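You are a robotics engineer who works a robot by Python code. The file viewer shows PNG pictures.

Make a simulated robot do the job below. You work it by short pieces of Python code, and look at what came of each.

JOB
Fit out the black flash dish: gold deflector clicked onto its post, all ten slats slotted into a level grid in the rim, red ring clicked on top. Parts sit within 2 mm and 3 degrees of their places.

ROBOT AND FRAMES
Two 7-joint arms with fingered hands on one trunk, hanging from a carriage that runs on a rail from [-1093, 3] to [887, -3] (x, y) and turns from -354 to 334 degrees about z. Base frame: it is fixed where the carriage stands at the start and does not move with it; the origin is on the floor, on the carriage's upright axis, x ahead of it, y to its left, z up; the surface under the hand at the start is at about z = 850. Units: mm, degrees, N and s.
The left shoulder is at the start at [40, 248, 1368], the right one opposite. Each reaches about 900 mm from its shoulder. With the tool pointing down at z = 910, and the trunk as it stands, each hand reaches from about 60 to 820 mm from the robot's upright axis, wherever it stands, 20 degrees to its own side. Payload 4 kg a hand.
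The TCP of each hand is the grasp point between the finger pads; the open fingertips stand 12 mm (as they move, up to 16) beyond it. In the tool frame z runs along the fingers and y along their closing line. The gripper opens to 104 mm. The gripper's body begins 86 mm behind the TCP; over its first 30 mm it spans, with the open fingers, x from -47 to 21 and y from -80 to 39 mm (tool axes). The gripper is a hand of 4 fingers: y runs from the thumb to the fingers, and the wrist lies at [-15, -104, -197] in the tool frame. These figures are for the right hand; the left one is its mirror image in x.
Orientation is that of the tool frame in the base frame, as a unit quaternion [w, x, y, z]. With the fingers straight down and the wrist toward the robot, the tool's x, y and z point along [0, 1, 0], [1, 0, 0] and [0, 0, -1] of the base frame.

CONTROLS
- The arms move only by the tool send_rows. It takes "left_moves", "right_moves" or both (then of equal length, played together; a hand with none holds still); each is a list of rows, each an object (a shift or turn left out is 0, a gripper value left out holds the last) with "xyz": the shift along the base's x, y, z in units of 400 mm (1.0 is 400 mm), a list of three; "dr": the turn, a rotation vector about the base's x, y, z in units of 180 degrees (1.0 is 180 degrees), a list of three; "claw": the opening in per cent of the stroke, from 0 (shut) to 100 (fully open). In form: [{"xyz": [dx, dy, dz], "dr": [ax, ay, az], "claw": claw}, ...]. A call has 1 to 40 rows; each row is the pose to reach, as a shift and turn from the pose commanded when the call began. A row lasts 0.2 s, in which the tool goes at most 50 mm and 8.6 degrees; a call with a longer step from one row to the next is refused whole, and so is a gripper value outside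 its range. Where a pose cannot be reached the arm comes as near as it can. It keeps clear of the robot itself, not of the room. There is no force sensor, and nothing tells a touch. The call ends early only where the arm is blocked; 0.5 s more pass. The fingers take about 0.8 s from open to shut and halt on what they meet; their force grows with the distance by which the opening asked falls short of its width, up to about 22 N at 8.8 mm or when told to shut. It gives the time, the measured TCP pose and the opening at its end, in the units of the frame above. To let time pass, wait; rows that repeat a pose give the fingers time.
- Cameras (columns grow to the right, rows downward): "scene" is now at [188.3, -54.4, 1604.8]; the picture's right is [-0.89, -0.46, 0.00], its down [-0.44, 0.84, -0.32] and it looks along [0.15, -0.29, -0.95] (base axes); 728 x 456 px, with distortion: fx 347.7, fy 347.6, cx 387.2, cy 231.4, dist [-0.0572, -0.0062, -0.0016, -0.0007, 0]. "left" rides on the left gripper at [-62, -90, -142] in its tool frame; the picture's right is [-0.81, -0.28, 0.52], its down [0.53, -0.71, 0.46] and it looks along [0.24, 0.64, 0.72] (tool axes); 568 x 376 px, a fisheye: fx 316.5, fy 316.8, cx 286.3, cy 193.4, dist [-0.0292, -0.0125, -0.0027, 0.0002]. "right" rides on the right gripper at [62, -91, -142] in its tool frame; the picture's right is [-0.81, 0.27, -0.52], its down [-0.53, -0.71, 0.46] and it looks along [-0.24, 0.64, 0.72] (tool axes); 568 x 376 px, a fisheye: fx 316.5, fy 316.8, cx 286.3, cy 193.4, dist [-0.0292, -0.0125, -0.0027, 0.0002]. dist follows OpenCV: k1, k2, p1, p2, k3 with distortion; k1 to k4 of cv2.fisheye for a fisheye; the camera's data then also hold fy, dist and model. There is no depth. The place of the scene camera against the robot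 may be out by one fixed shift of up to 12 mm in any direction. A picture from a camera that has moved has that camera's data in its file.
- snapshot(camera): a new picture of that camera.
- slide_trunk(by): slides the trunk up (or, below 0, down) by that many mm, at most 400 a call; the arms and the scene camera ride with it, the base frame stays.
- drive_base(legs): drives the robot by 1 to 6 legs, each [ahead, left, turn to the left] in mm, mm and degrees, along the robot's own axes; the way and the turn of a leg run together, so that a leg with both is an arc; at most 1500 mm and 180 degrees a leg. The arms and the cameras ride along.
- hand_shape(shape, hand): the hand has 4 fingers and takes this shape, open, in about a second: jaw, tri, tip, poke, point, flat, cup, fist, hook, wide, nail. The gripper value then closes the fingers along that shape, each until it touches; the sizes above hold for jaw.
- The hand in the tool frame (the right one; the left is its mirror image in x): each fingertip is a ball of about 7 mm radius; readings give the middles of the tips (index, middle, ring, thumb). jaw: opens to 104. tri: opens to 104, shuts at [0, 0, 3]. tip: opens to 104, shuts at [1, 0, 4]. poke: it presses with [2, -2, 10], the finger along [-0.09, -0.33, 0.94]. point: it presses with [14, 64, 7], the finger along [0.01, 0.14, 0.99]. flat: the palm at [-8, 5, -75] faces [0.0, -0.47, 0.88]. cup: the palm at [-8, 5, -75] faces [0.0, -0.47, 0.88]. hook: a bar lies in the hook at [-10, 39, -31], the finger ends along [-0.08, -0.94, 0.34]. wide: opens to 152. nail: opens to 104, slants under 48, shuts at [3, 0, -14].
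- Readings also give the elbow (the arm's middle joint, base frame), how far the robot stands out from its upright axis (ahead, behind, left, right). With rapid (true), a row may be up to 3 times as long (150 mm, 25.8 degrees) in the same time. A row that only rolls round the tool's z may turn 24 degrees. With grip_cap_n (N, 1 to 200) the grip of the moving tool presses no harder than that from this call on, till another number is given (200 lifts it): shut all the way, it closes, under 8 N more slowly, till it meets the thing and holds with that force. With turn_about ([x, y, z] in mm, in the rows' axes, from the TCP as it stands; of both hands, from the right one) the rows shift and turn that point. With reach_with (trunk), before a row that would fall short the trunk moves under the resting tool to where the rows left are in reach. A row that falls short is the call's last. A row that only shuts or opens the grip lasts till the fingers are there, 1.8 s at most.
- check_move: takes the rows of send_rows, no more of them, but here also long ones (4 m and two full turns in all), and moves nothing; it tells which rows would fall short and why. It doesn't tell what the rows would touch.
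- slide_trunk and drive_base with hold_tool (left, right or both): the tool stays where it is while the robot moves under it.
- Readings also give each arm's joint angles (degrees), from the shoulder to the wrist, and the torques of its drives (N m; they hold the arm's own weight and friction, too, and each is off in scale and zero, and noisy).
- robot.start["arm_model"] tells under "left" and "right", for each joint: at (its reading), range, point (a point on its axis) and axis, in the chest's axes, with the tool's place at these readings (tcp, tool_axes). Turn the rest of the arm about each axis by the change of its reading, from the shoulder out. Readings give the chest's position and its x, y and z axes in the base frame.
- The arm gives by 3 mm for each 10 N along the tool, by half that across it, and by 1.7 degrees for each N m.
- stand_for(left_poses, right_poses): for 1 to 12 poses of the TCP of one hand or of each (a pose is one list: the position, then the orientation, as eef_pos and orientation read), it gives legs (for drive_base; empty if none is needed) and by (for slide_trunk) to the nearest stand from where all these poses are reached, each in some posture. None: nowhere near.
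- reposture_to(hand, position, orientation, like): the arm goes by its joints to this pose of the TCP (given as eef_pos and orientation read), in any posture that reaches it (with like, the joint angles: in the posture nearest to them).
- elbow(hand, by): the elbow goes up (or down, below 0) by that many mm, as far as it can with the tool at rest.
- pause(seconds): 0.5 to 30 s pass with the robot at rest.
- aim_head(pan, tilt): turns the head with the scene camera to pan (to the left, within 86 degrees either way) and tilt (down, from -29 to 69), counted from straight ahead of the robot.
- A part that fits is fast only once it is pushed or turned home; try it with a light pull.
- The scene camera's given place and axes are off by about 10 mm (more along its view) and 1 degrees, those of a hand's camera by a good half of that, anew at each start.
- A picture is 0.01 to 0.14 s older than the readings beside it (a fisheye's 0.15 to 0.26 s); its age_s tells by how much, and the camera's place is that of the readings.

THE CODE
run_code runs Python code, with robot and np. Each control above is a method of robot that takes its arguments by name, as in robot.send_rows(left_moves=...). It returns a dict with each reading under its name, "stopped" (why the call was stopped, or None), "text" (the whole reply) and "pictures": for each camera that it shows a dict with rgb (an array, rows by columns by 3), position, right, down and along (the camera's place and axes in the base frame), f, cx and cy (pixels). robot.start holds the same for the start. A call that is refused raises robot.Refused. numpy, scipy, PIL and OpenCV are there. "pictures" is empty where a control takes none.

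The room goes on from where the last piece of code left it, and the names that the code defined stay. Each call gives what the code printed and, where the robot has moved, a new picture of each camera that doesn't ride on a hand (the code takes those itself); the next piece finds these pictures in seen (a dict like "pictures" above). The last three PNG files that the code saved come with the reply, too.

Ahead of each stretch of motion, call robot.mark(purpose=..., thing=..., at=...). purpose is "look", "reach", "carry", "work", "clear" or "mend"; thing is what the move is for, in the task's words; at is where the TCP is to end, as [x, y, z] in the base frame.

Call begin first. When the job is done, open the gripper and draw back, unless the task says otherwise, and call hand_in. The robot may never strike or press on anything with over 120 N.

Request:
begin()

```text
The code runs in /workdir/runs/start0.
clock: 0.0
left_eef_pos: [636.3, 168.1, 1107.7]
left_orientation: [-0.001, 0.707, 0.707, 0.0]
left_grip_width: 103.7
left_shape: jaw
left_fingertips: [[-6.3, 57.8, 2.5], [12.0, 59.7, 3.9], [28.1, 60.3, -0.7], [-0.8, -58.5, 2.4]]
left_joint angles: [38.0, 15.8, -24.6, 95.5, 14.8, -89.8, 25.1]
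left_joint torques: [16.72, 0.92, 4.36, 6.02, -0.31, 0.66, -0.01]
left_elbow: [259.2, 324.4, 1134.3]
right_eef_pos: [558.8, -344.3, 1180.6]
right_orientation: [0.0, 0.707, 0.707, 0.0]
right_grip_width: 103.5
right_shape: jaw
right_fingertips: [[6.0, 58.2, 2.7], [-10.9, 59.4, 4.3], [-27.9, 58.8, 0.2], [0.0, -58.9, 1.7]]
right_joint angles: [-27.3, 136.0, 9.3, 112.1, 86.3, -26.4, 56.4]
right_joint torques: [13.34, 7.66, 6.24, -5.7, -0.23, 0.34, -0.01]
right_elbow: [175.3, -470.3, 1563.3]
trunk travel left (down, up): [-570.0, 193.0]
robot x, y, heading: [-0.2, -2.4, 0.4]
stands out: [713.0, 94.0, 397.0, 551.0]
chest position: [-0.2, -0.3, 1366.1]
chest axes: [[1.0, 0.0, 0.0], [0.0, 1.0, 0.0], [0.0, 0.0, 1.0]]
head pan, tilt: [-62.5, 71.2]
at 0 s; pictures: scene
```

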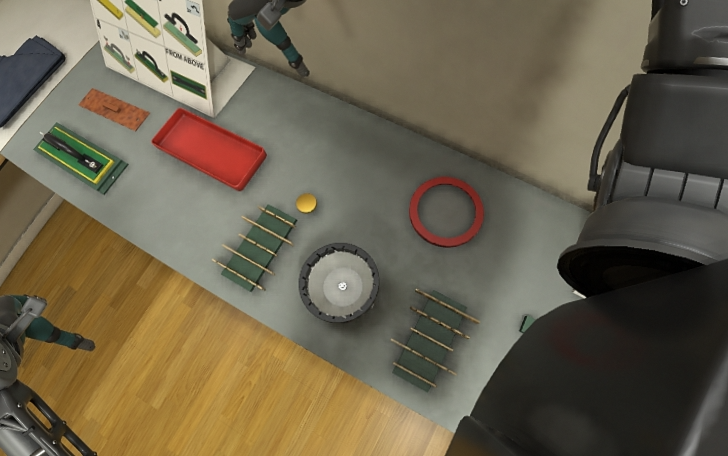

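```python
import cv2, json, os
from PIL import Image
print(robot.start.keys())
for k,v in robot.start.items():
    if k not in('pictures',): print(k, v if k!='text' else '')
p=robot.start['pictures']['scene']
print({k:(v if k!='rgb' else v.shape) for k,v in p.items()})
def save(img,name,s=2):
    im=Image.fromarray(img); im=im.resize((int(im.width*s),int(im.height*s)),Image.LANCZOS); im.save(name)
save(p['rgb'],'s0.png',2)
L=robot.snapshot(camera='left'); R=robot.snapshot(camera='right')
print(L.keys())
print({k:(v if k!='rgb' else v.shape) for k,v in L['pictures']['left'].items()})
save(L['pictures']['left']['rgb'],'l0.png',2);save(R['pictures']['right']['rgb'],'r0.png',2)
print(os.listdir('.'))
```

```text
dict_keys(['stopped', 'text', 'clock', 'left_eef_pos', 'left_orientation', 'left_grip_width', 'left_shape', 'left_fingertips', 'left_joint angles', 'left_joint torques', 'left_elbow', 'right_eef_pos', 'right_orientation', 'right_grip_width', 'right_shape', 'right_fingertips', 'right_joint angles', 'right_joint torques', 'right_elbow', 'trunk travel left (down, up)', 'robot x, y, heading', 'stands out', 'chest position', 'chest axes', 'head pan, tilt', 'pictures', 'arm_model'])
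stopped None
text 
clock 0.0
left_eef_pos [636.3, 168.1, 1107.7]
left_orientation [-0.001, 0.707, 0.707, 0.0]
left_grip_width 103.7
left_shape jaw
left_fingertips [[-6.3, 57.8, 2.5], [12.0, 59.7, 3.9], [28.1, 60.3, -0.7], [-0.8, -58.5, 2.4]]
left_joint angles [38.0, 15.8, -24.6, 95.5, 14.8, -89.8, 25.1]
left_joint torques [16.72, 0.92, 4.36, 6.02, -0.31, 0.66, -0.01]
left_elbow [259.2, 324.4, 1134.3]
right_eef_pos [558.8, -344.3, 1180.6]
right_orientation [0.0, 0.707, 0.707, 0.0]
right_grip_width 103.5
right_shape jaw
right_fingertips [[6.0, 58.2, 2.7], [-10.9, 59.4, 4.3], [-27.9, 58.8, 0.2], [0.0, -58.9, 1.7]]
right_joint angles [-27.3, 136.0, 9.3, 112.1, 86.3, -26.4, 56.4]
right_joint torques [13.34, 7.66, 6.24, -5.7, -0.23, 0.34, -0.01]
right_elbow [175.3, -470.3, 1563.3]
trunk travel left (down, up) [-570.0, 193.0]
robot x, y, heading [-0.2, -2.4, 0.4]
stands out [713.0, 94.0, 397.0, 551.0]
chest position [-0.2, -0.3, 1366.1]
chest axes [[1.0, 0.0, 0.0], [0.0, 1.0, 0.0], [0.0, 0.0, 1.0]]
head pan, tilt [-62.5, 71.2]
arm_model {'left': {'at': [38.04, 15.83, -24.6, 95.49, 14.81, -89.76, 25.14], 'range': [[-66.0, 170.0], [-23.0, 147.0], [-147.0, 147.0], [2.0, 144.0], [-164.0, 164.0], [-115.0, 115.0], [-172.0, 172.0]], 'point': [[40.0, 176.5, 0.0], [40.0, 248.3, 0.0], [97.7, 274.8, -73.7], [256.6, 324.5, -231.3], [358.7, 283.9, -192.3], [532.1, 182.4, -62.9], [565.2, 182.4, -106.9]], 'axis': [[0.0, -1.0, 0.0], [0.7876, 0.0, 0.6162], [-0.5929, -0.2728, 0.7577], [-0.1749, -0.8748, -0.4519], [-0.7258, 0.4247, -0.5412], [-0.3391, -0.9053, -0.2556], [-0.6016, -0.0002, 0.7988]], 'slides': [False, False, False, False, False, False, False], 'tcp': [636.5, 167.4, -260.2], 'tool_axes': [[-0.0002, 1.0, 0.0001], [1.0, 0.0002, -0.0003], [-0.0003, 0.0001, -1.0]]}, 'right': {'at': [-27.35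, 135.96, 9.34, 112.13, 86.32, -26.37, 56.43], 'range': [[-66.0, 170.0], [-23.0, 147.0], [-147.0, 147.0], [2.0, 144.0], [-164.0, 164.0], [-115.0, 115.0], [-172.0, 172.0]], 'point': [[40.0, -176.5, 0.0], [40.0, -248.3, 0.0], [72.1, -315.9, 62.2], [175.7, -470.2, 196.4], [278.6, -447.1, 146.6], [454.4, -358.6, 10.9], [487.5, -358.6, -33.0]], 'axis': [[0.0, -1.0, 0.0], [-0.8883, 0.0, 0.4594], [0.3302, -0.6951, 0.6386], [0.1709, 0.7094, 0.6838], [0.7355, 0.37, -0.5676], [0.6653, -0.5531, 0.5015], [0.6019, 0.0, -0.7985]], 'slides': [False, False, False, False, False, False, False], 'tcp': [558.9, -343.6, -186.3], 'tool_axes': [[0.0001, 1.0, 0.0], [1.0, -0.0001, 0.0002], [0.0002, 0.0, -1.0]]}}
{'position': array([ 188.3,  -54.4, 1604.8]), 'right': array([-0.887 , -0.4618,  0.    ]), 'down': array([-0.4372,  0.8397, -0.3221]), 'along': array([ 0.1488, -0.2857, -0.9467]), 'f': 347.7, 'cx': 387.2, 'cy': 231.4, 'fy': 347.6, 'dist': array([-0.0572, -0.0062, -0.0016, -0.0007,  0.    ]), 'model': 'radial', 'age_s': 0.044, 'rgb': (456, 728, 3)}
dict_keys(['stopped', 'text', 'taken', 'pictures'])
{'position': array([ 546.9,  103.7, 1248.3]), 'right': array([-0.2758, -0.8104, -0.5169]), 'down': array([-0.7136,  0.5329, -0.4547]), 'along': array([ 0.644 ,  0.2435, -0.7252]), 'f': 316.5, 'cx': 286.3, 'cy': 193.4, 'fy': 316.8, 'dist': array([-0.0292, -0.0125, -0.0027,  0.0002]), 'model': 'fisheye', 'age_s': 0.229, 'rgb': (376, 568, 3)}
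['now.json', '.link', 's0.png', '.new', '.mark', '.shown', 'l0.png', 'printed.txt', 'pics', 'r0.png']
at 0 s; pictures: s0.png, l0.png, r0.png
```

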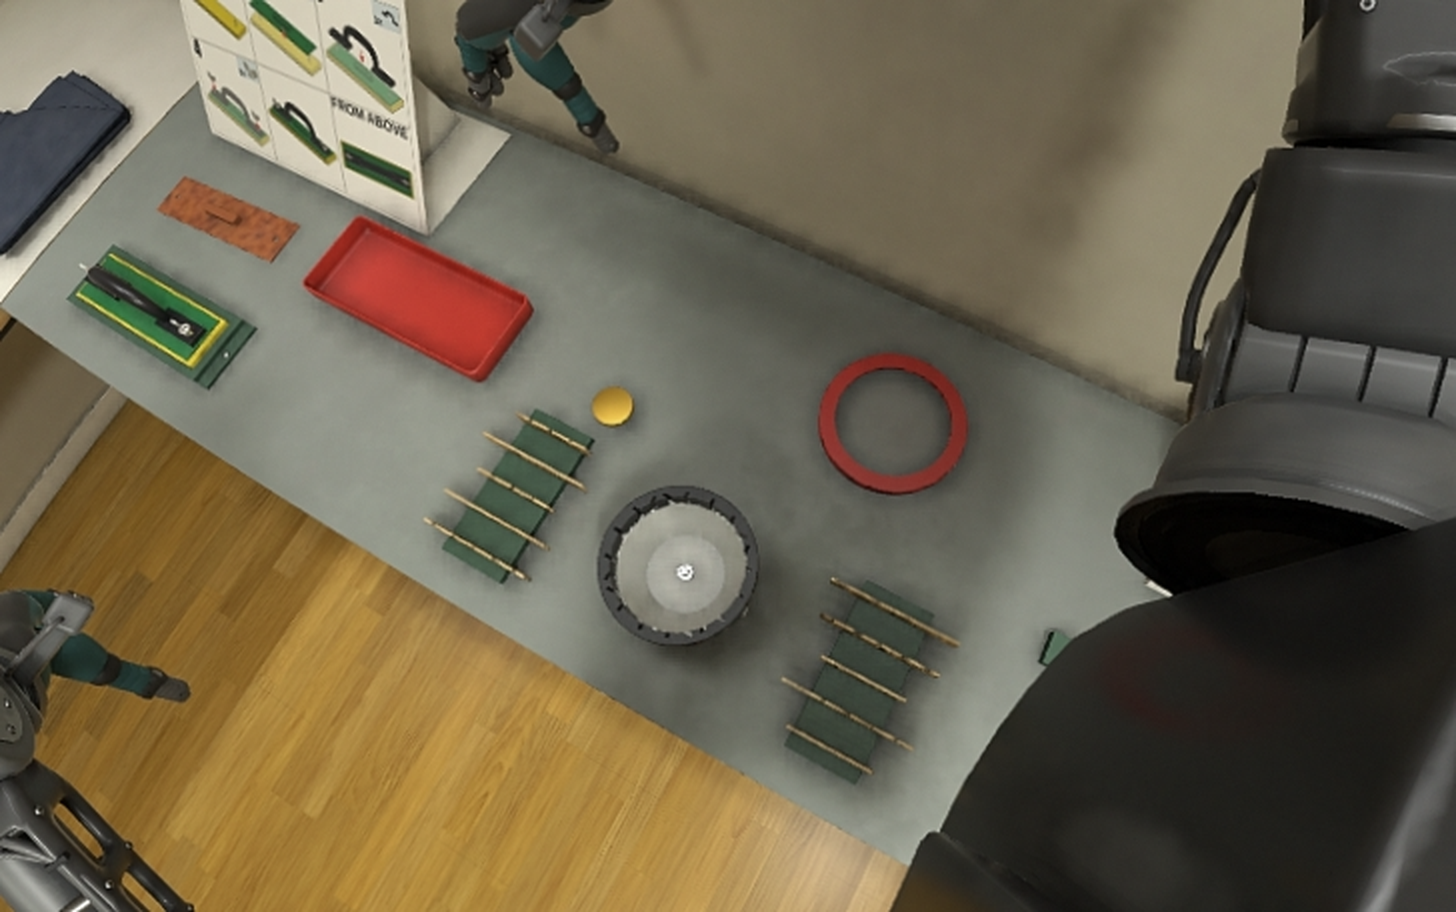

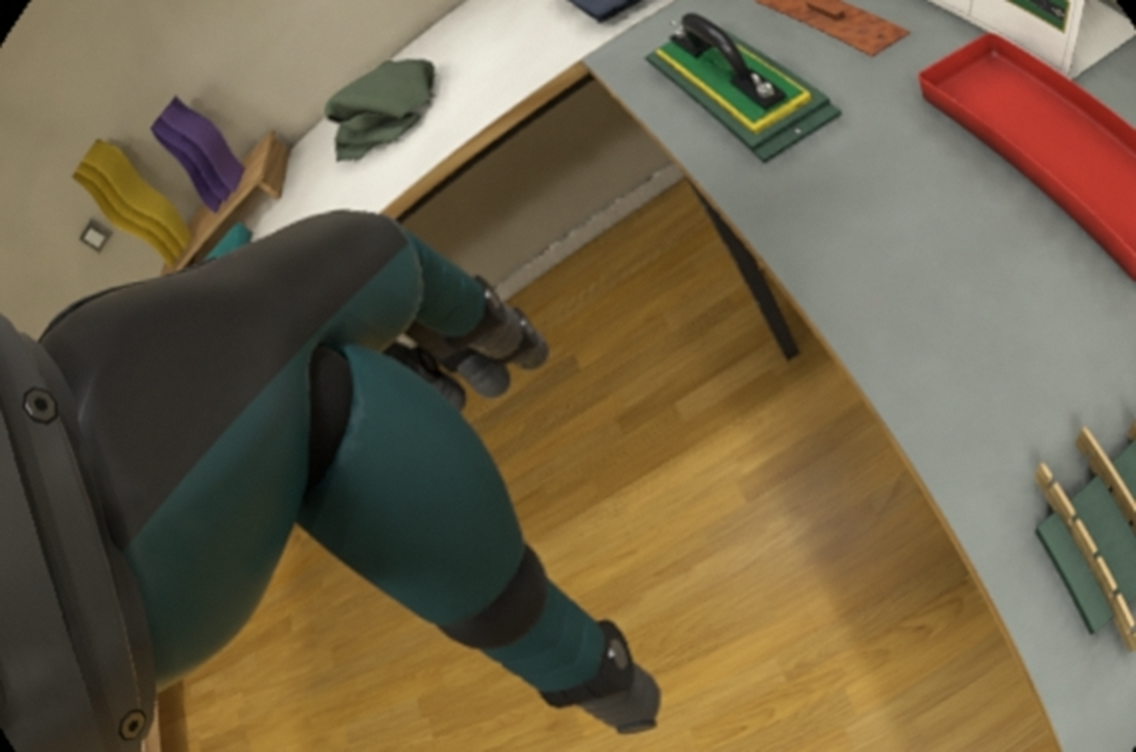

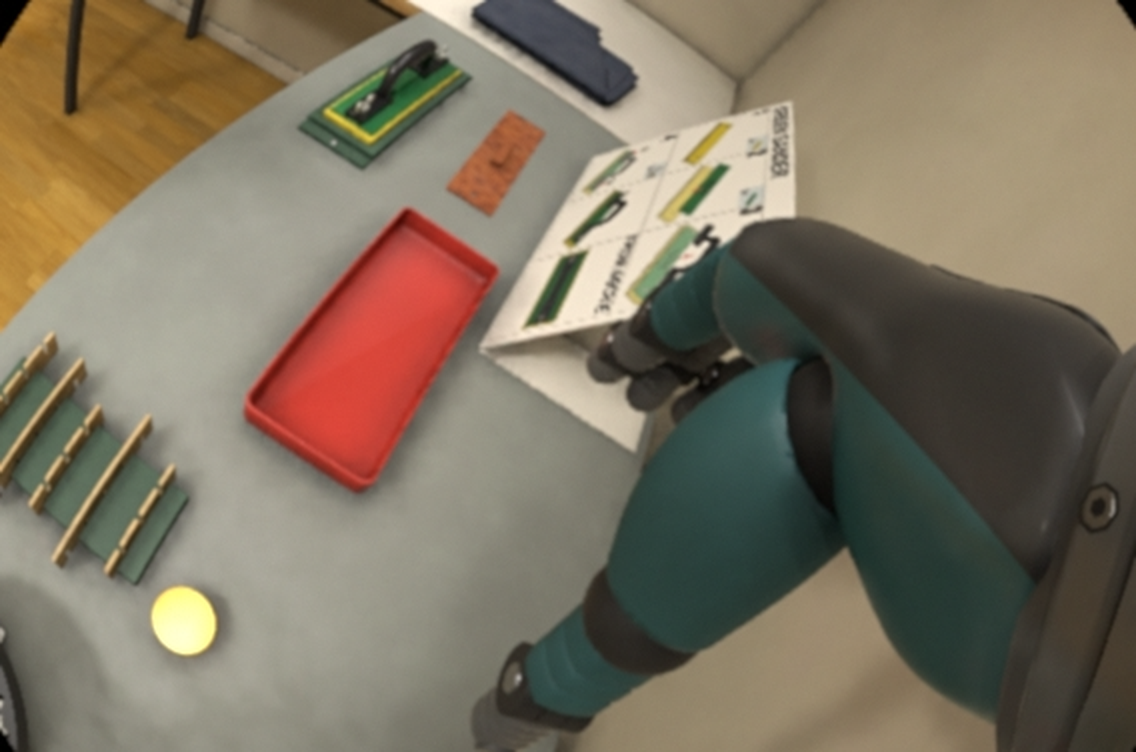

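```python
from scipy.spatial.transform import Rotation as Rot
def camK(p): return np.array([[p['f'],0,p['cx']],[0,p['fy'],p['cy']],[0,0,1.]])
def camR(p):
    M=np.array([p['right'],p['down'],p['along']],float)
    u,s,vt=np.linalg.svd(M); return u@vt   # rows: camera axes in base
def proj(p,P):
    P=np.asarray(P,float).reshape(-1,3); C=(P-p['position'])@camR(p).T
    if p['model']=='fisheye':
        r=np.hypot(C[:,0],C[:,1]); th=np.arctan2(r,C[:,2]); k=p['dist']
        td=th*(1+k[0]*th**2+k[1]*th**4+k[2]*th**6+k[3]*th**8)
        s=td/np.maximum(r,1e-9); x=C[:,0]*s; y=C[:,1]*s
    else:
        x0=C[:,0]/C[:,2]; y0=C[:,1]/C[:,2]; k1,k2,p1,p2,k3=p['dist']; r2=x0*x0+y0*y0
        d=1+k1*r2+k2*r2*r2+k3*r2**3
        x=x0*d+2*p1*x0*y0+p2*(r2+2*x0*x0); y=y0*d+p1*(r2+2*y0*y0)+2*p2*x0*y0
    return np.stack([x*p['f']+p['cx'],y*p['fy']+p['cy']],1)
def ray(p,uv):
    uv=np.asarray(uv,float).reshape(-1,1,2)
    if p['model']=='fisheye':
        x=(uv[:,0,0]-p['cx'])/p['f']; y=(uv[:,0,1]-p['cy'])/p['fy']; td=np.hypot(x,y); th=td.copy(); k=p['dist']
        for i in range(30): th=td/(1+k[0]*th**2+k[1]*th**4+k[2]*th**6+k[3]*th**8)
        s=np.sin(th)/np.maximum(td,1e-9); C=np.stack([x*s,y*s,np.cos(th)],1)
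    else:
        n=cv2.undistortPointsIter(uv,camK(p),np.array(p['dist']),None,None,(3,50,1e-10)).reshape(-1,2)
        C=np.c_[n,np.ones(len(n))]; C/=np.linalg.norm(C,axis=1)[:,None]
    return C@camR(p)
def hit(p,uv,z):
    d=ray(p,uv); t=(z-p['position'][2])/d[:,2]; return p['position']+d*t[:,None]
def topview(p,x0,x1,y0,y1,z,res=1.0,interp=cv2.INTER_CUBIC):
    # image: up = -y (away from the robot, facing bench), right = -x
    xs=np.arange(x1,x0,-res); ys=np.arange(y0,y1,res)
    X,Y=np.meshgrid(xs,ys); uv=proj(p,np.c_[X.ravel(),Y.ravel(),np.full(X.size,z)]).reshape(X.shape+(2,)).astype(np.float32)
    return cv2.remap(p['rgb'],uv[...,0],uv[...,1],interp)
p0=robot.start['pictures']['scene']
for n,uv in dict(dish=(343,286),gold=(306,203),ring=(447,212),rackA=(258,248),rackB=(430,340),edge1=(0,152),edge2=(452,432),back1=(220,52),back2=(590,208)).items():
    print(n,hit(p0,uv,850).round(0))
save(topview(p0,-500,1100,-800,100,850,1.25),'top.png',1)
save(p0['rgb'][180:400,200:500],'crop.png',5)
```

```text
dish [[ 334. -126.  850.]]
gold [[ 510. -256.  850.]]
ring [[ 205. -389.  850.]]
rackA [[ 549. -111.  850.]]
rackB [[ 117. -111.  850.]]
edge1 [[1377.   13.  850.]]
edge2 [[  2.  28. 850.]]
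back1 [[ 986. -544.  850.]]
back2 [[ -98. -559.  850.]]
at 0 s; pictures: top.png, crop.png
```

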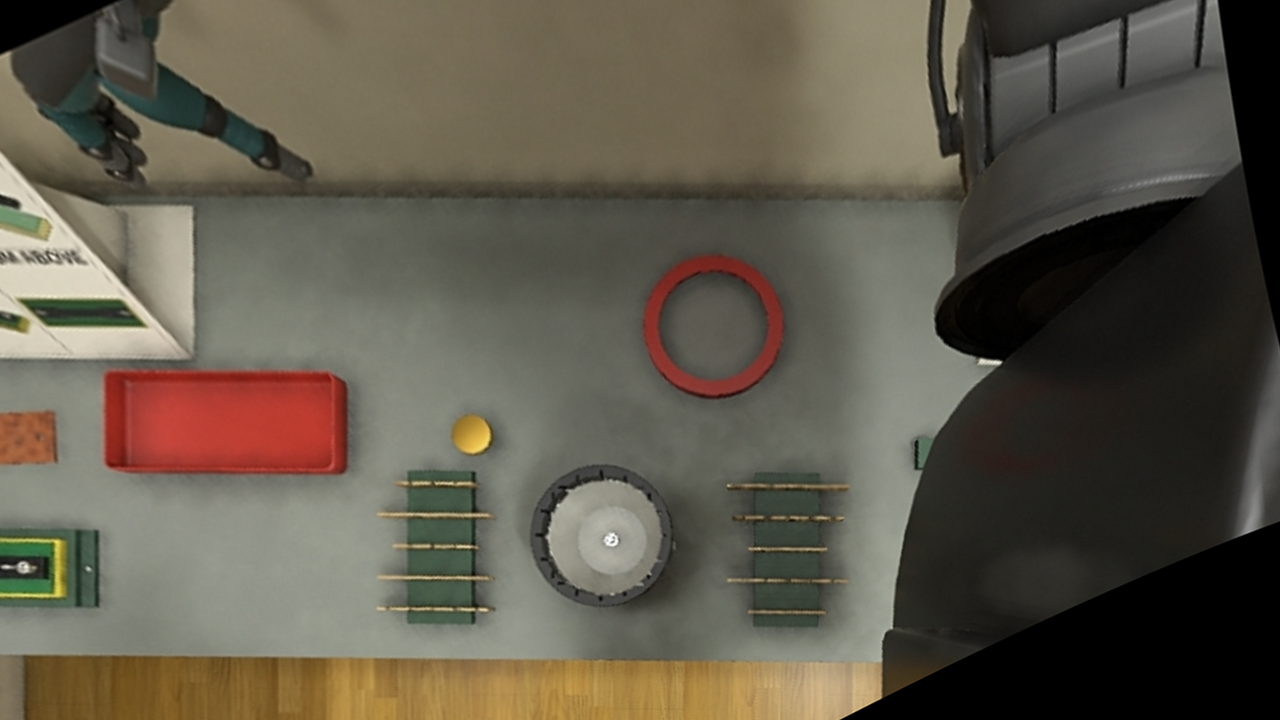

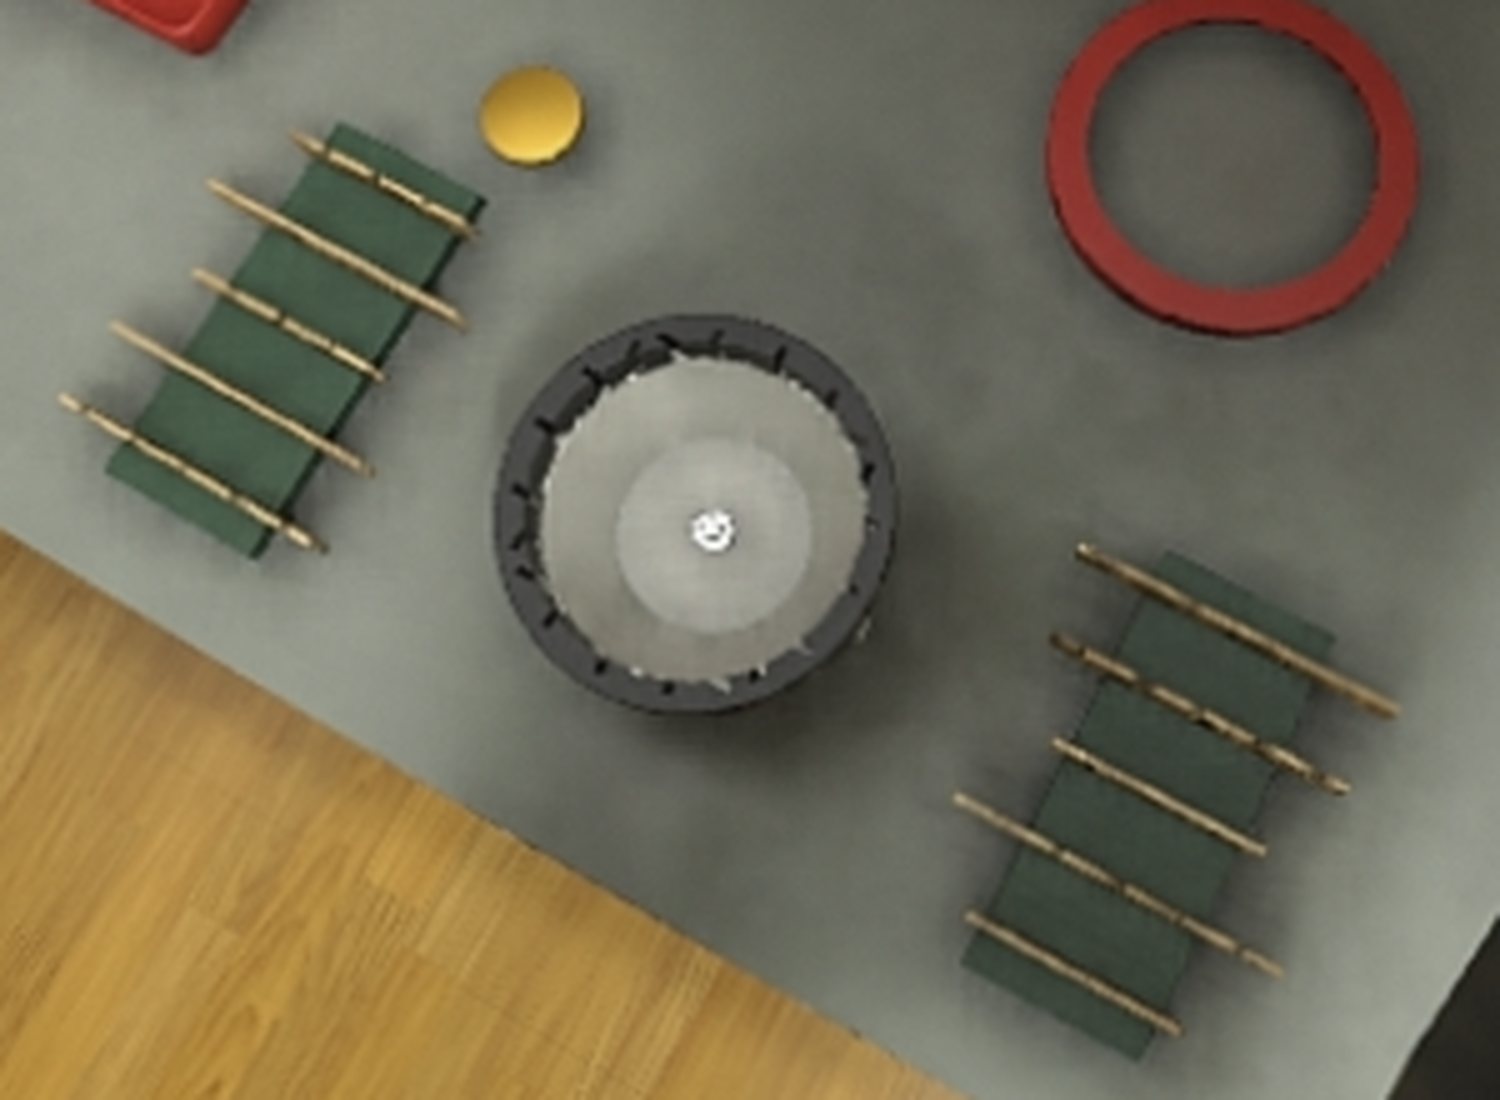

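```python
from scipy.optimize import least_squares
AM=robot.start['arm_model']
def fk(side,q,full=False):
    m=AM[side]; R=np.eye(3); t=np.zeros(3); pts=[]
    for i in range(7):
        a=np.array(m['axis'][i]); a=a/np.linalg.norm(a); p=np.array(m['point'][i])
        pts.append(R@p+t)
        Ri=Rot.from_rotvec(a*np.radians(q[i]-m['at'][i])).as_matrix()
        t=t+R@(p-Ri@p); R=R@Ri
    T=R@np.array(m['tcp'])+t; A=R@np.array(m['tool_axes']).T
    return (T,A,np.array(pts)) if full else (T,A)
R0=np.array([[0,1,0],[1,0,0],[0,0,-1.]]).T
def Rz(d): return Rot.from_euler('z',d,degrees=True).as_matrix()
def Ryaw(psi): return Rz(psi)@R0
def quat(R):
    q=Rot.from_matrix(R).as_quat(); return [float(q[3]),float(q[0]),float(q[1]),float(q[2])]
def q2R(q): return Rot.from_quat([q[1],q[2],q[3],q[0]]).as_matrix()
def ik(side,P,R,stand,q0=None,w=0.02):
    bx,hd,cz=stand; Pc=Rz(-hd)@(np.array(P,float)-[bx,0,cz]); Rc=Rz(-hd)@R
    rg=np.array(AM[side]['range']); mid=rg.mean(1); half=(rg[:,1]-rg[:,0])/2
    if q0 is None: q0=np.array([10,30,0,80,0,0,0.])
    def f(q):
        T,A=fk(side,q); return np.r_[T-Pc,200*Rot.from_matrix(A@Rc.T).as_rotvec(),w*100*((q-mid)/half)**3]
    s=least_squares(f,np.clip(q0,rg[:,0]+1,rg[:,1]-1),bounds=(rg[:,0],rg[:,1]))
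    T,A,pts=fk(side,s.x,True)
    return s.x,np.linalg.norm(s.fun[:6]),(Rz(hd)@pts[3]+[bx,0,cz]),np.min(np.minimum(s.x-rg[:,0],rg[:,1]-s.x))
np.set_printoptions(precision=1,suppress=True,linewidth=160)
for stand,jobs in [((334,-90,1540),[('left',(549,-35,875),-90),('left',(549,-190,875),-90),('left',(334,-126,930),-90),('left',(334,-70,1000),-90),('left',(334,-126,930),-180),('left',(510,-256,870),-90),('right',(117,-35,875),-90),('right',(334,-126,930),0),('right',(205,-389,870),-90)]),
   ((50,-45,1450),[('left',(549,-35,875),-90),('left',(549,-190,875),-90),('left',(117,-35,875),-90),('left',(117,-190,875),-90),('left',(117,-190,1000),-90),('left',(334,-126,930),-90),('left',(334,-126,930),0),('left',(510,-256,870),-60),('right',(205,-389,870),0),('right',(250,-126,930),0),('right',(334,-200,930),90)])]:
    print(stand)
    for side,P,psi in jobs:
        q,e,el,mg=ik(side,P,Ryaw(psi),stand); print(' ',side,P,psi,q,round(e,1),el,round(mg))
poses=[list(P)+quat(Ryaw(psi)) for P,psi in [((549,-35,875),-90),((549,-190,875),-90),((117,-35,875),-90),((117,-190,875),-90),((334,-126,930),-90),((334,-126,930),0),((510,-256,870),-60)]]
print(robot.stand_for(left_poses=poses))
```

```text
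(334, -90, 1540)
  left (549, -35, 875) -90 [-22.7  49.8 -78.  100.3 -61.2 -60.7 119.7] 0.0 [ 810.7   43.6 1323.1] 43
  left (549, -190, 875) -90 [-14.4  48.9 -65.1 102.8 -42.  -49.7 101.4] 0.0 [ 808.4    5.6 1309.8] 41
  left (334, -126, 930) -90 [-20.   21.3 -71.  101.8 -51.  -69.8  86.9] 0.0 [ 672.9   57.5 1242.5] 42
  left (334, -70, 1000) -90 [-27.4  24.6 -75.4 113.8 -57.8 -78.   84.2] 0.0 [ 690.3   94.6 1263.5] 30
  left (334, -126, 930) -180 [ -2.9  35.8 -71.1 107.8  25.8 -38.6 -28.1] 0.0 [ 748.2  -36.1 1259.5] 36
  left (510, -256, 870) -90 [-10.1  40.1 -59.8  98.3 -33.5 -48.3  88.7] 0.0 [ 770.9   -8.7 1276. ] 46
  right (117, -35, 875) -90 [-22.6  50.1 -78.  100.3 -61.2 -60.6 119.9] 0.0 [-143.8   43.2 1324.1] 43
  right (334, -126, 930) 0 [ -2.8  35.8 -71.1 107.8  25.9 -38.6 -28.2] 0.0 [ -80.3  -36.  1259.6] 36
  right (205, -389, 870) -90 [  3.1  26.2 -54.6  84.4 -19.6 -46.2  71.4] 0.0 [ -35.1  -74.1 1239.2] 49
(50, -45, 1450)
  left (549, -35, 875) -90 [  6.   66.3 -52.5  96.9  78.5 -17.9 -34.2] 0.0 [ 481.5  325.9 1300. ] 47
  left (549, -190, 875) -90 [ 16.2  41.6 -45.8  84.7  58.5 -35.8 -24.7] 0.0 [ 459.8  222.6 1208.9] 59
  left (117, -35, 875) -90 [-13.2  41.  -81.  117.4 -38.  -49.6  54.9] 0.0 [ 348.9  321.  1191.1] 27
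  left (117, -190, 875) -90 [ -3.8  20.2 -74.2 105.2 -20.2 -53.6  38.2] 0.0 [ 304.7  215.5 1135.4] 39
  left (117, -190, 1000) -90 [ -6.5  19.4 -71.4 125.6 -17.1 -72.1  27.9] 0.0 [ 292.4  222.5 1135.2] 18
  left (334, -126, 930) -90 [  4.2  53.5 -61.6 123.2   9.8 -42.3  29. ] 0.0 [ 448.3  298.8 1236.8] 21
  left (334, -126, 930) 0 [-23.8   7.2 -38.9 115.4 -46.1 -87.7  83.1] 0.0 [ 192.2  239.4 1143.5] 27
  left (510, -256, 870) -60 [ 18.8  31.5 -53.4  86.3  11.5 -43.8  39.7] 0.0 [ 437.   174.  1181.7] 54
  right (205, -389, 870) 0 [  8.6  47.8 -54.5 101.7  33.2 -31.6   4.2] 0.0 [-218.1 -399.3 1218.9] 42
  right (250, -126, 930) 0 [ -0.1  26.  -69.1 116.5  -9.2 -59.2  31.1] 0.0 [-172.2 -293.5 1145.7] 28
  right (334, -200, 930) 90 [ 43.3  15.  -80.7  79.3  83.6 -68.5 -80.9] 0.0 [  22.4 -401.  1219.7] 38
{'stopped': None, 'text': 'legs: [[228.1, -0.7, 0.0]]\nby: 0.0', 'legs': [[228.1, -0.7, 0.0]], 'by': 0.0, 'pictures': {}}
at 0 s; pictures: scene
```

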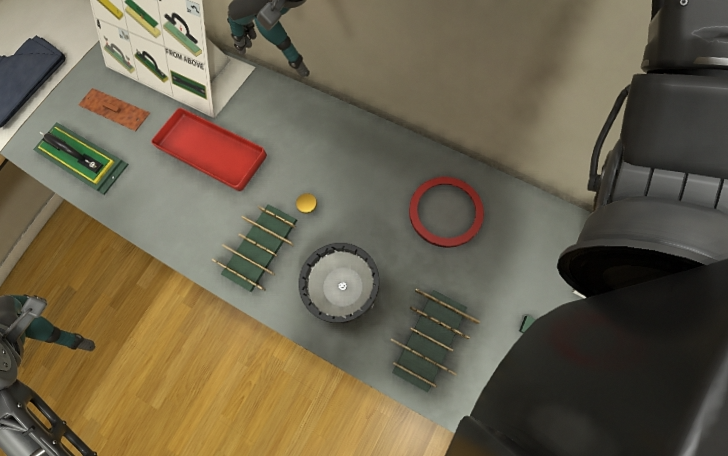

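```python
pr=R['pictures']['right']; pl=L['pictures']['left']
for z in (800,850,900):
    print(z,'corner',hit(pr,(369,39),z),'card back',hit(pr,(318,226),z),hit(p0,(255,67),z),'blue cloth corner',hit(pr,(304,52),z),hit(p0,(66,57),z))
print('corner line rays',ray(pr,[(369,39),(412,0)])*100,pr['position'])
save(pr['rgb'][0:260,180:450],'crop.png',4)
save(p0['rgb'][0:220,150:620],'crop2.png',3)
# elbow-up postures
q0=np.array(AM['right']['at'])
def ik_el(side,P,R,stand,q0,wr):
    bx,hd,cz=stand; Pc=Rz(-hd)@(np.array(P,float)-[bx,0,cz]); Rc=Rz(-hd)@R
    rg=np.array(AM[side]['range'])
    def f(q):
        T,A,pts=fk(side,q,True); return np.r_[T-Pc,200*Rot.from_matrix(A@Rc.T).as_rotvec(),wr*np.hypot(*pts[3][:2]),0.01*(q-q0)]
    s=least_squares(f,q0,bounds=(rg[:,0]+2,rg[:,1]-2)); T,A,pts=fk(side,s.x,True)
    return s.x,np.linalg.norm(s.fun[:6]),pts[3],np.hypot(*pts[3][:2])
for P in [(559,-344,1181),(400,-200,1181),(350,-100,1181),(300,-200,1100),(400,0,1200),(400,-100,1100)]:
    for psi in (0,45): print(P,psi,ik_el('right',P,Ryaw(psi),(0,0,1368),q0,0.01))
```

```text
800 corner [[2291.5 -590.8  800. ]] card back [[ 902.6 -557.9  800. ]] [[ 904.1 -574.7  800. ]] blue cloth corner [[1578.3 -321.   800. ]] [[1522.5 -344.9  800. ]]
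850 corner [[2116.9 -561.2  850. ]] card back [[ 861.  -531.5  850. ]] [[ 859.6 -542.3  850. ]] blue cloth corner [[1472.  -317.3  850. ]] [[1439.6 -326.9  850. ]]
900 corner [[1942.3 -531.7  900. ]] card back [[ 819.4 -505.1  900. ]] [[ 815.1 -510.   900. ]] blue cloth corner [[1365.7 -313.6  900. ]] [[1356.7 -308.8  900. ]]
corner line rays [[ 94.9 -16.1 -27.2]
 [ 98.1 -17.6  -8.4]] [ 468.2 -281.9 1322.2]
(559, -344, 1181) 0 (array([-26.2, 145. ,   3. , 112.1,  92.4, -17.8,  56.7]), np.float64(0.014853745799106715), array([ 185.2, -433. ,  225.9]), np.float64(470.94105837908677))
(559, -344, 1181) 45 (array([-32.7, 133.1,   9.5,  98.1, 162. , -31.6, -56.9]), np.float64(0.05796136803543598), array([ 187.3, -481.7,  173.3]), np.float64(516.8779329993199))
(400, -200, 1181) 0 (array([-19.2, 145. ,  19.4, 142. ,  71.3, -38.9,  96.5]), np.float64(15.009564185485836), array([ 156.6, -425.9,  247.2]), np.float64(453.8026846932992))
(400, -200, 1181) 45 (array([-12.7, 145. ,   2.7, 138.3, 143. ,  -6.9, -21.7]), np.float64(0.0550043079909789), array([ 128.6, -433.1,  253.4]), np.float64(451.84043919747575))
(350, -100, 1181) 0 (array([-48.9, 145. ,  59.2, 142. ,  73.9, -71.4, 107.5]), np.float64(23.593130485304286), array([ 262.1, -412.7,  172.8]), np.float64(488.885215246209))
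(350, -100, 1181) 45 (array([-25.2, 145. ,  28.6, 142. ,  84.3, -19. ,  51.7]), np.float64(16.62044453019734), array([ 181.2, -422.2,  236.7]), np.float64(459.46459831895424))
(300, -200, 1100) 0 (array([-39.8, 145. ,  26.1, 142. ,  67.4, -47.3, 101.5]), np.float64(79.2925093062526), array([ 236.2, -423.2,  192.7]), np.float64(484.6881293086806))
(300, -200, 1100) 45 (array([-24.4, 135.2,  -3. , 142. , 111.5,  -4. ,  -4.6]), np.float64(46.78157232484148), array([ 162.6, -478.1,  196. ]), np.float64(504.9457197922342))
(400, 0, 1200) 0 (array([-64. , 145. ,  73.9, 134.6,  66.7, -73.7, 104. ]), np.float64(35.528474454060266), array([ 297.9, -410.1,  116.4]), np.float64(506.8775563680055))
(400, 0, 1200) 45 (array([-55.5, 145. ,  63.1, 130.4,  74.8, -44. ,  59.8]), np.float64(0.04900373321218082), array([ 279.8, -411.8,  148.3]), np.float64(497.90122490420555))
(400, -100, 1100) 0 (array([-61.7, 145. ,  50. , 138.8,  49.1, -68.3, 114.6]), np.float64(0.03501318855744249), array([ 295.3, -415. ,  115.2]), np.float64(509.33700821183953))
(400, -100, 1100) 45 (array([-44.7, 145. ,  28.8, 135.9,  40.3, -22.3,  82.9]), np.float64(0.02272756325979499), array([ 252.2, -422.2,  176. ]), np.float64(491.7664319046258))
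at 0 s; pictures: crop.png, crop2.png
```

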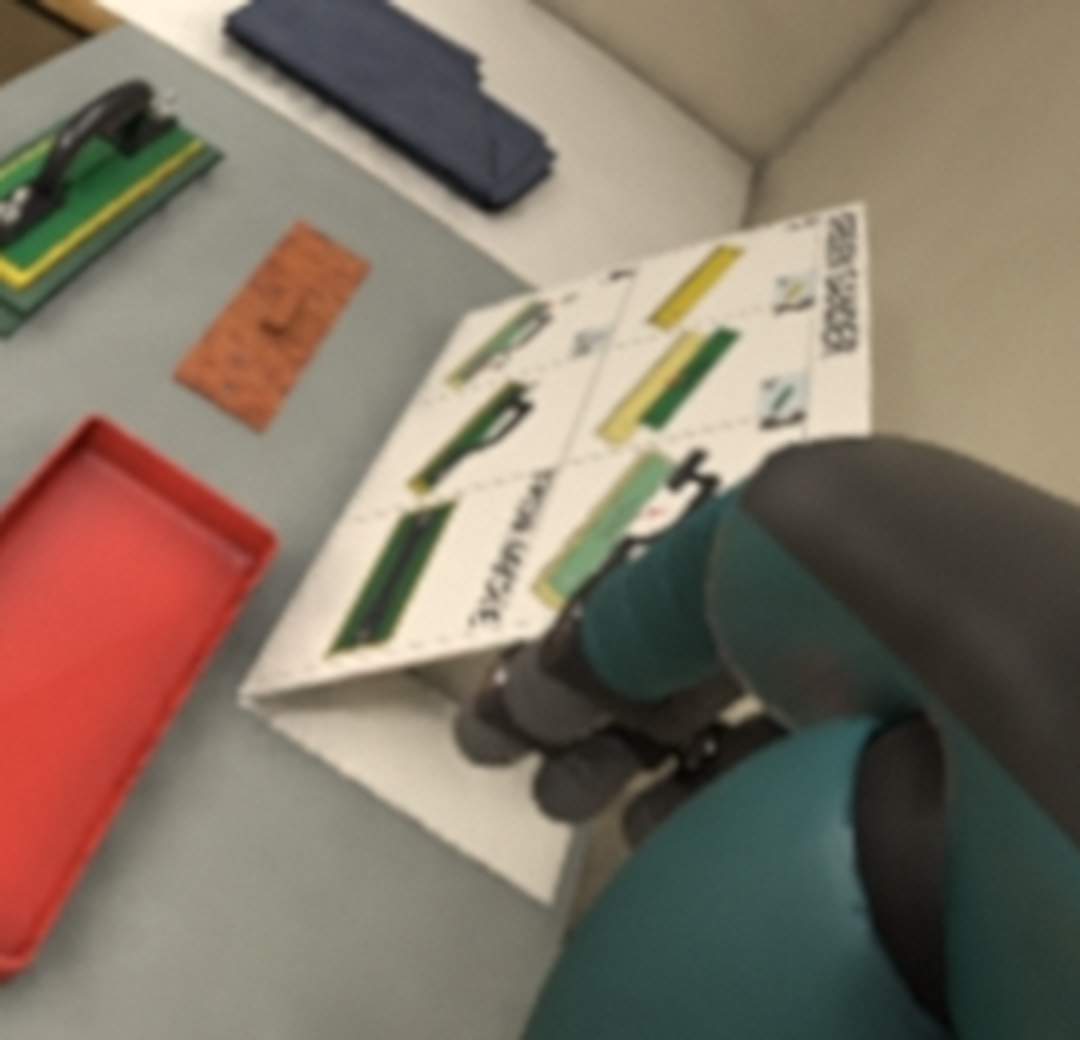

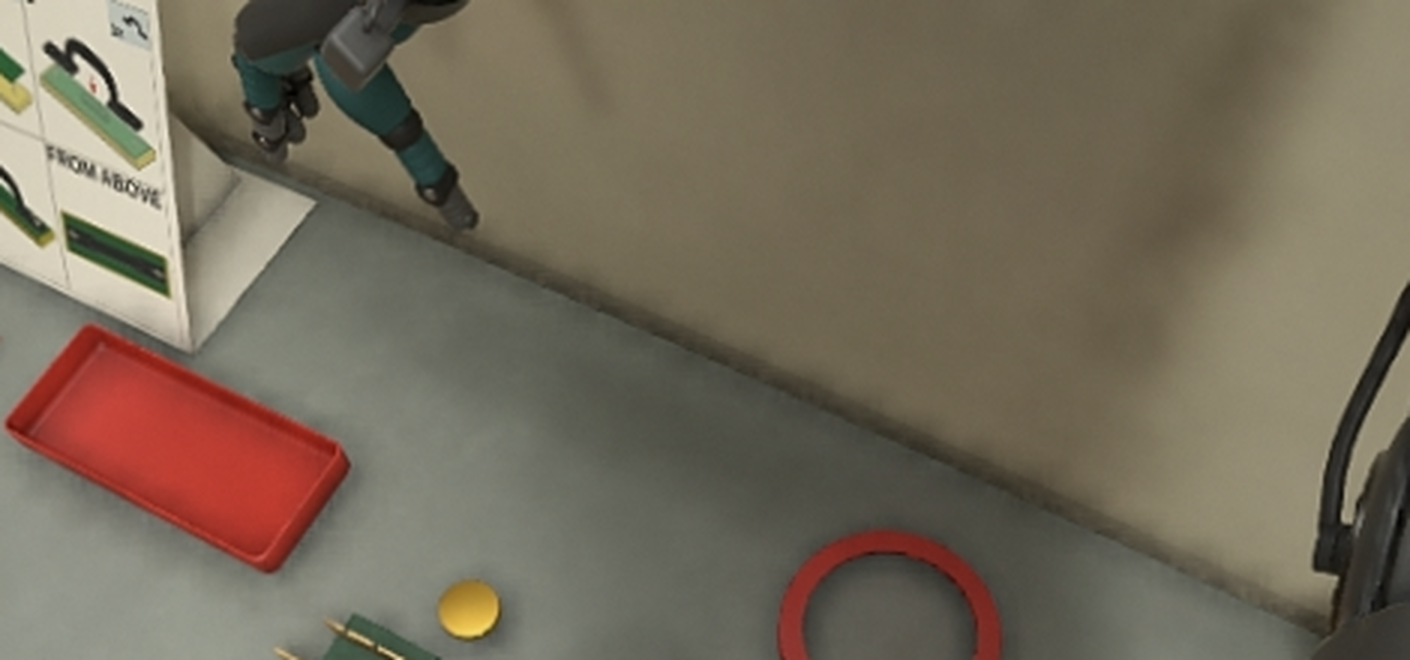

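```python
st=(0,0,1500)
for side,P in (('left',(200,176,1080)),('right',(200,-200,1080))):
    for wr in (0.0,):
        q,e,el,mg=ik(side,P,Ryaw(0),st); print(side,q,e,el,mg,np.hypot(*el[:2]))
# sweep check of right elbow on joint-space path at heading 40
qa=np.array(AM['right']['at']); qb,_,_,_=ik('right',(200,-200,1080),Ryaw(0),st)
for t in np.linspace(0,1,11):
    T,A,pts=fk('right',qa+(qb-qa)*t,True); print(round(t,1),'tcp',Rz(40)@T+[0,0,1500],'elbow',Rz(40)@pts[3]+[0,0,1500],'wrist',Rz(40)@pts[5]+[0,0,1500])
print(hit(p0,[(0,455),(200,455),(350,455)],1080))
st=(334,-90,1500)
for side,P,psi in [('left',(549,-35,875),-90),('left',(549,-35,1000),-90),('left',(334,-70,1000),-90),('left',(334,-70,1000),-180),('left',(400,-126,1000),-180),('left',(280,-126,930),-180),('right',(117,-35,1000),-90)]:
    q,e,el,mg=ik(side,P,Ryaw(psi),st); print(' ',side,P,psi,q,round(e,1),el,round(mg))
```

```text
left [  25.3   60.9 -103.7  144.   -26.   -88.2   99.1] 29.904354974709065 [ 112.1  517.2 1330.6] 2.842170943040401e-14 529.2591235170015
right [-23.2  63.9 -55.7 144.  -33.4 -71.8  85.5] 34.63058633802772 [  -9.3 -528.5 1341.1] 2.842170943040401e-14 528.6124789886513
0.0 tcp [ 649.    96.  1313.7] elbow [ 436.8 -247.3 1696.4] wrist [ 578.6   17.4 1510.9]
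0.1 tcp [ 652.1   23.8 1256.5] elbow [ 444.1 -280.5 1668.3] wrist [ 579.6  -28.6 1461.5]
0.2 tcp [ 638.6  -37.9 1201.1] elbow [ 447.2 -311.2 1636.8] wrist [ 567.1  -68.1 1410.9]
0.3 tcp [ 611.5  -86.  1149.3] elbow [ 445.9 -338.7 1602.4] wrist [ 542.2  -99.4 1361.6]
0.4 tcp [ 573.8 -118.6 1103.2] elbow [ 440.5 -362.6 1565.9] wrist [ 506.4 -121.8 1316.5]
0.5 tcp [ 528.6 -134.7 1064.5] elbow [ 431.  -382.4 1527.8] wrist [ 461.9 -135.1 1278. ]
0.6 tcp [ 478.6 -134.7 1035.1] elbow [ 417.7 -397.7 1489. ] wrist [ 411.3 -139.7 1248.3]
0.7 tcp [ 426.5 -119.8 1017.1] elbow [ 400.8 -408.3 1450.2] wrist [ 357.1 -136.7 1229.1]
0.8 tcp [ 374.7  -92.7 1012.5] elbow [ 380.7 -414.  1412.2] wrist [ 302.2 -127.8 1221.2]
0.9 tcp [ 326.   -56.9 1022.9] elbow [ 357.8 -414.8 1375.6] wrist [ 249.1 -114.8 1224.8]
1.0 tcp [ 283.  -17. 1049.] elbow [ 332.6 -410.9 1341.1] wrist [ 200.1 -100.  1239.5]
[[ 627.4  382.8 1080. ]
 [ 347.9  191.2 1080. ]
 [ 168.5   91.2 1080. ]]
  left (549, -35, 875) -90 [-22.8  54.7 -80.  109.3 -59.6 -64.7 116.9] 0.0 [ 829.6   37.1 1302.2] 35
  left (549, -35, 1000) -90 [-23.8  68.  -85.9 133.9 -59.8 -75.9 110. ] 0.0 [ 871.7   18.3 1362. ] 10
  left (334, -70, 1000) -90 [-29.8  25.1 -75.8 120.5 -59.3 -81.2  79.5] 0.0 [ 692.9  105.7 1230.3] 23
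  left (334, -70, 1000) -180 [ -5.4  43.2 -76.6 130.8  11.4 -51.1 -12.7] 0.0 [ 782.7  -23.1 1243.5] 13
  left (400, -126, 1000) -180 [ -0.9  55.  -70.1 132.7  28.2 -44.1 -20.8] 0.0 [ 831.6  -47.4 1290.2] 11
  left (280, -126, 930) -180 [ -1.2  29.2 -73.  111.   20.1 -47.5 -21.6] 0.0 [ 715.   -43.2 1202.3] 33
  right (117, -35, 1000) -90 [-23.7  68.4 -86.  133.9 -59.8 -75.7 110.3] 0.0 [-204.8   17.4 1363.8] 10
at 0 s; pictures: none, as the robot has not moved
```

```python
st=(0,0,1550)
for side,P in (('left',(190,176,1040)),('right',(190,-200,1040))):
    for wr in (0.0,0.003,0.01,0.03):
        rg=np.array(AM[side]['range']); mid=rg.mean(1); half=(rg[:,1]-rg[:,0])/2
        Pc=np.array(P)-[0,0,1550]
        def f(q):
            T,A,pts=fk(side,q,True); return np.r_[T-Pc,200*Rot.from_matrix(A@R0.T).as_rotvec(),2*((q-mid)/half)**3,wr*np.hypot(*pts[3][:2])]
        s=least_squares(f,[-20,30,-60,110,-40,-70,80.],bounds=(rg[:,0],rg[:,1])); T,A,pts=fk(side,s.x,True)
        print(side,wr,s.x,np.linalg.norm(s.fun[:6]).round(2),pts[3],np.hypot(*pts[3][:2]).round())
```

```text
left 0.0 [-13.5  59.  -67.4 134.1 -32.4 -69.7  89.2] 0.02 [   7.1  511.9 -188.9] 512.0
left 0.003 [-19.3  57.5 -61.3 134.1 -33.  -68.   86.3] 0.02 [ -11.1  507.6 -190.7] 508.0
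left 0.01 [-65.3 -17.   -5.4 134.1  -3.2 -32.4 -14.9] 0.05 [-228.4  151.  -157.1] 274.0
left 0.03 [-65.8 -23.   -3.6 134.1   2.8 -32.4 -25.6] 0.17 [-219.1  119.8 -150.2] 250.0
right 0.0 [-12.2  64.2 -68.5 134.7 -32.  -67.3  93. ] 0.02 [  15.7 -528.  -165.5] 528.0
right 0.003 [-16.9  63.3 -63.5 134.7 -32.3 -66.2  91. ] 0.02 [   3.5 -525.8 -167.1] 526.0
right 0.01 [-64.6 -18.8  -0.3 134.7   6.2 -33.9 -23.6] 0.05 [-224.2 -143.7 -159.6] 266.0
right 0.03 [-64.5 -23.    1.1 134.7   9.9 -34.5 -30.5] 0.17 [-216.6 -122.2 -156.4] 249.0
at 0 s; pictures: none, as the robot has not moved
```

```python
from scipy.spatial.transform import Slerp
ST=dict(robot.start); CMD={}
def meas(side): return np.array(ST[side+'_eef_pos'],float), q2R(ST[side+'_orientation'])
def resync(*sides):
    for s in sides or ('left','right'): CMD[s]=meas(s)
resync()
def upd(r):
    global ST
    ST.update({k:v for k,v in r.items() if k!='pictures'})
    if r.get('stopped'): print('STOPPED:',r['stopped'])
    return r
def yawof(R): return np.degrees(np.arctan2(R[1,1],R[0,1]))
def show(*sides):
    for s in sides or ('left','right'):
        P,R_=meas(s); print(s,'meas',P,'cmd',CMD[s][0],'yaw %.2f'%yawof(R_),'zaxis(deg)',np.degrees(R_[:2,2]),'w',ST[s+'_grip_width'],'q',ST[s+'_joint angles'],'el',ST[s+'_elbow'])
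    print('t',ST['clock'],'base',ST['robot x, y, heading'],'chest z',ST['chest position'][2],'out',ST['stands out'])
def path(side,wps,v=45.,w=8.0,blend=30.,ease=True,n=None):
    """wps: list of (P,R or None). Rounded polyline from the commanded pose -> list of (P,R)"""
    Ps=[CMD[side][0]];Rs=[CMD[side][1]]
    for P,R_ in wps: Ps.append(np.array(P,float)); Rs.append(Rs[-1] if R_ is None else R_)
    Ps=np.array(Ps); RR=Rot.from_matrix(np.array(Rs)); sl=Slerp(np.arange(len(Ps)),RR)
    d=np.linalg.norm(np.diff(Ps,axis=0),axis=1)
    us=[];pp=[]
    def lin(u):
        i=min(int(u),len(d)-1); return Ps[i]+(Ps[i+1]-Ps[i])*(u-i)
    U=np.linspace(0,len(d),200*len(d)+1); PP=np.array([lin(u) for u in U])
    for i in range(1,len(d)):
        if d[i-1]<1e-6 or d[i]<1e-6: continue
        b=min(blend,0.45*d[i-1],0.45*d[i]); u0=i-b/d[i-1]; u1=i+b/d[i]; m=(U>u0)&(U<u1)
        t=np.where(U[m]<i,0.5*(U[m]-u0)/(i-u0),0.5+0.5*(U[m]-i)/(u1-i))[:,None]
        PP[m]=(1-t)**2*lin(u0)+2*t*(1-t)*Ps[i]+t*t*lin(u1)
    RU=sl(U); c=np.maximum(np.linalg.norm(np.diff(PP,axis=0),axis=1)/v,np.degrees((RU[1:]*RU[:-1].inv()).magnitude())/w)
    S=np.r_[0,np.cumsum(c+1e-9)]
    if n is None: n=max(1,int(np.ceil(S[-1]+(1.2 if ease and S[-1]>1 else 0))))
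    sp=np.ones(n)
    if ease and n>=3: sp[0]=0.5; sp[-1]=0.35
    tt=np.cumsum(sp)/sp.sum()*S[-1]; uu=np.clip(np.interp(tt,S,U),0,len(d))
    return [(np.array([np.interp(u,U,PP[:,k]) for k in range(3)]),sl(u).as_matrix()) for u in uu]
def torows(side,poses,claw=None):
    P0,R0_=CMD[side]; rows=[]
    for i,(P,R_) in enumerate(poses):
        r={'xyz':[float(x) for x in (P-P0)/400],'dr':[float(x) for x in Rot.from_matrix(R_@R0_.T).as_rotvec()/np.pi]}
        c=claw[i] if isinstance(claw,(list,tuple,np.ndarray)) else claw
        if c is not None: r['claw']=float(np.clip(c,0,100))
        rows.append(r)
    return rows
def send(plans,claws={},check=False,**kw):
    n=max(len(p) for p in plans.values()); a={}
    for s,p in plans.items():
        p=list(p)+[p[-1]]*(n-len(p)); c=claws.get(s)
        if isinstance(c,(list,tuple,np.ndarray)): c=list(c)+[c[-1]]*(n-len(c))
        a[s+'_moves']=torows(s,p,c)
    if check: return robot.check_move(**a)['text']
    r=upd(robot.send_rows(**a,**kw))
    for s,p in plans.items(): CMD[s]=p[-1]
    return r
def go(side,wps,claw=None,check=False,kw={},**k): return send({side:path(side,wps,**k)},{side:claw},check=check,**kw)
robot.mark(purpose='reach',thing='gold deflector',at=[510,-190,1040])
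r=upd(robot.slide_trunk(by=182)); resync(); show()
print(go('left',[((190,176,1040),R0)],check=True))
```

```text
left meas [ 636.7  167.4 1287.8] cmd [ 636.7  167.4 1287.8] yaw 0.00 zaxis(deg) [-0.1  0.1] w 103.7 q [38.2, 15.8, -24.6, 95.6, 14.9, -90.0, 25.1] el [256.5, 323.7, 1317.1]
right meas [ 558.2 -344.2 1363.1] cmd [ 558.2 -344.2 1363.1] yaw 0.00 zaxis(deg) [0. 0.] w 103.5 q [-27.2, 135.8, 9.5, 112.0, 86.8, -26.7, 55.8] el [173.6, -471.9, 1745.8]
t 2.8 base [-0.2, -2.4, 0.4] chest z 1547.4 out [713.0, 94.0, 397.0, 551.0]
every row is in reach
left fingertips at the last pose, as now bent (base frame): [[248.0, 170.0, 1039.0], [249.0, 187.0, 1038.0], [250.0, 204.0, 1042.0], [131.0, 176.0, 1039.0]]
at 3 s; pictures: scene
```

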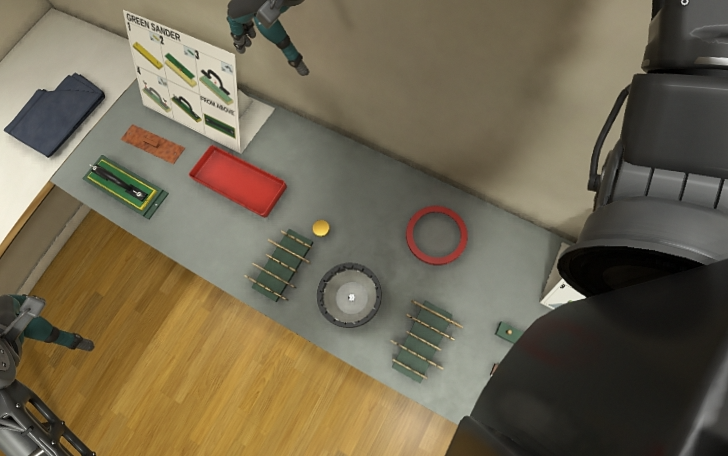

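```python
PICS={'s0':p0,'l0':pl,'r0':pr,'s1':seen['scene']}
go('left',[((200,176,1040),R0)]); show('left')
r=upd(robot.drive_base(legs=[[0,0,40]])); resync(); show()
```

```text
left meas [ 199.5  174.3 1042.5] cmd [ 200.  176. 1040.] yaw 0.00 zaxis(deg) [0. 0.] w 103.9 q [-46.4, 38.2, -30.3, 134.5, -32.6, -54.9, 61.1] el [-131.3, 440.4, 1345.4]
t 5.8 base [-0.2, -2.4, 0.4] chest z 1547.7 out [635.0, 211.0, 516.0, 551.0]
left meas [  42.1  261.  1043.3] cmd [  42.1  261.  1043.3] yaw 39.69 zaxis(deg) [0.  0.1] w 103.9 q [-46.3, 38.2, -30.3, 134.5, -32.4, -55.0, 61.0] el [-382.5, 253.0, 1347.4]
right meas [ 649.6   91.5 1364.7] cmd [ 649.6   91.5 1364.7] yaw 39.59 zaxis(deg) [-0.  -0.1] w 103.5 q [-27.4, 135.9, 9.5, 112.1, 86.5, -26.5, 56.2] el [435.3, -247.9, 1746.0]
t 8.2 base [1.2, 0.4, 39.5] chest z 1547.7 out [635.0, 211.0, 516.0, 551.0]
at 8 s; pictures: scene
```

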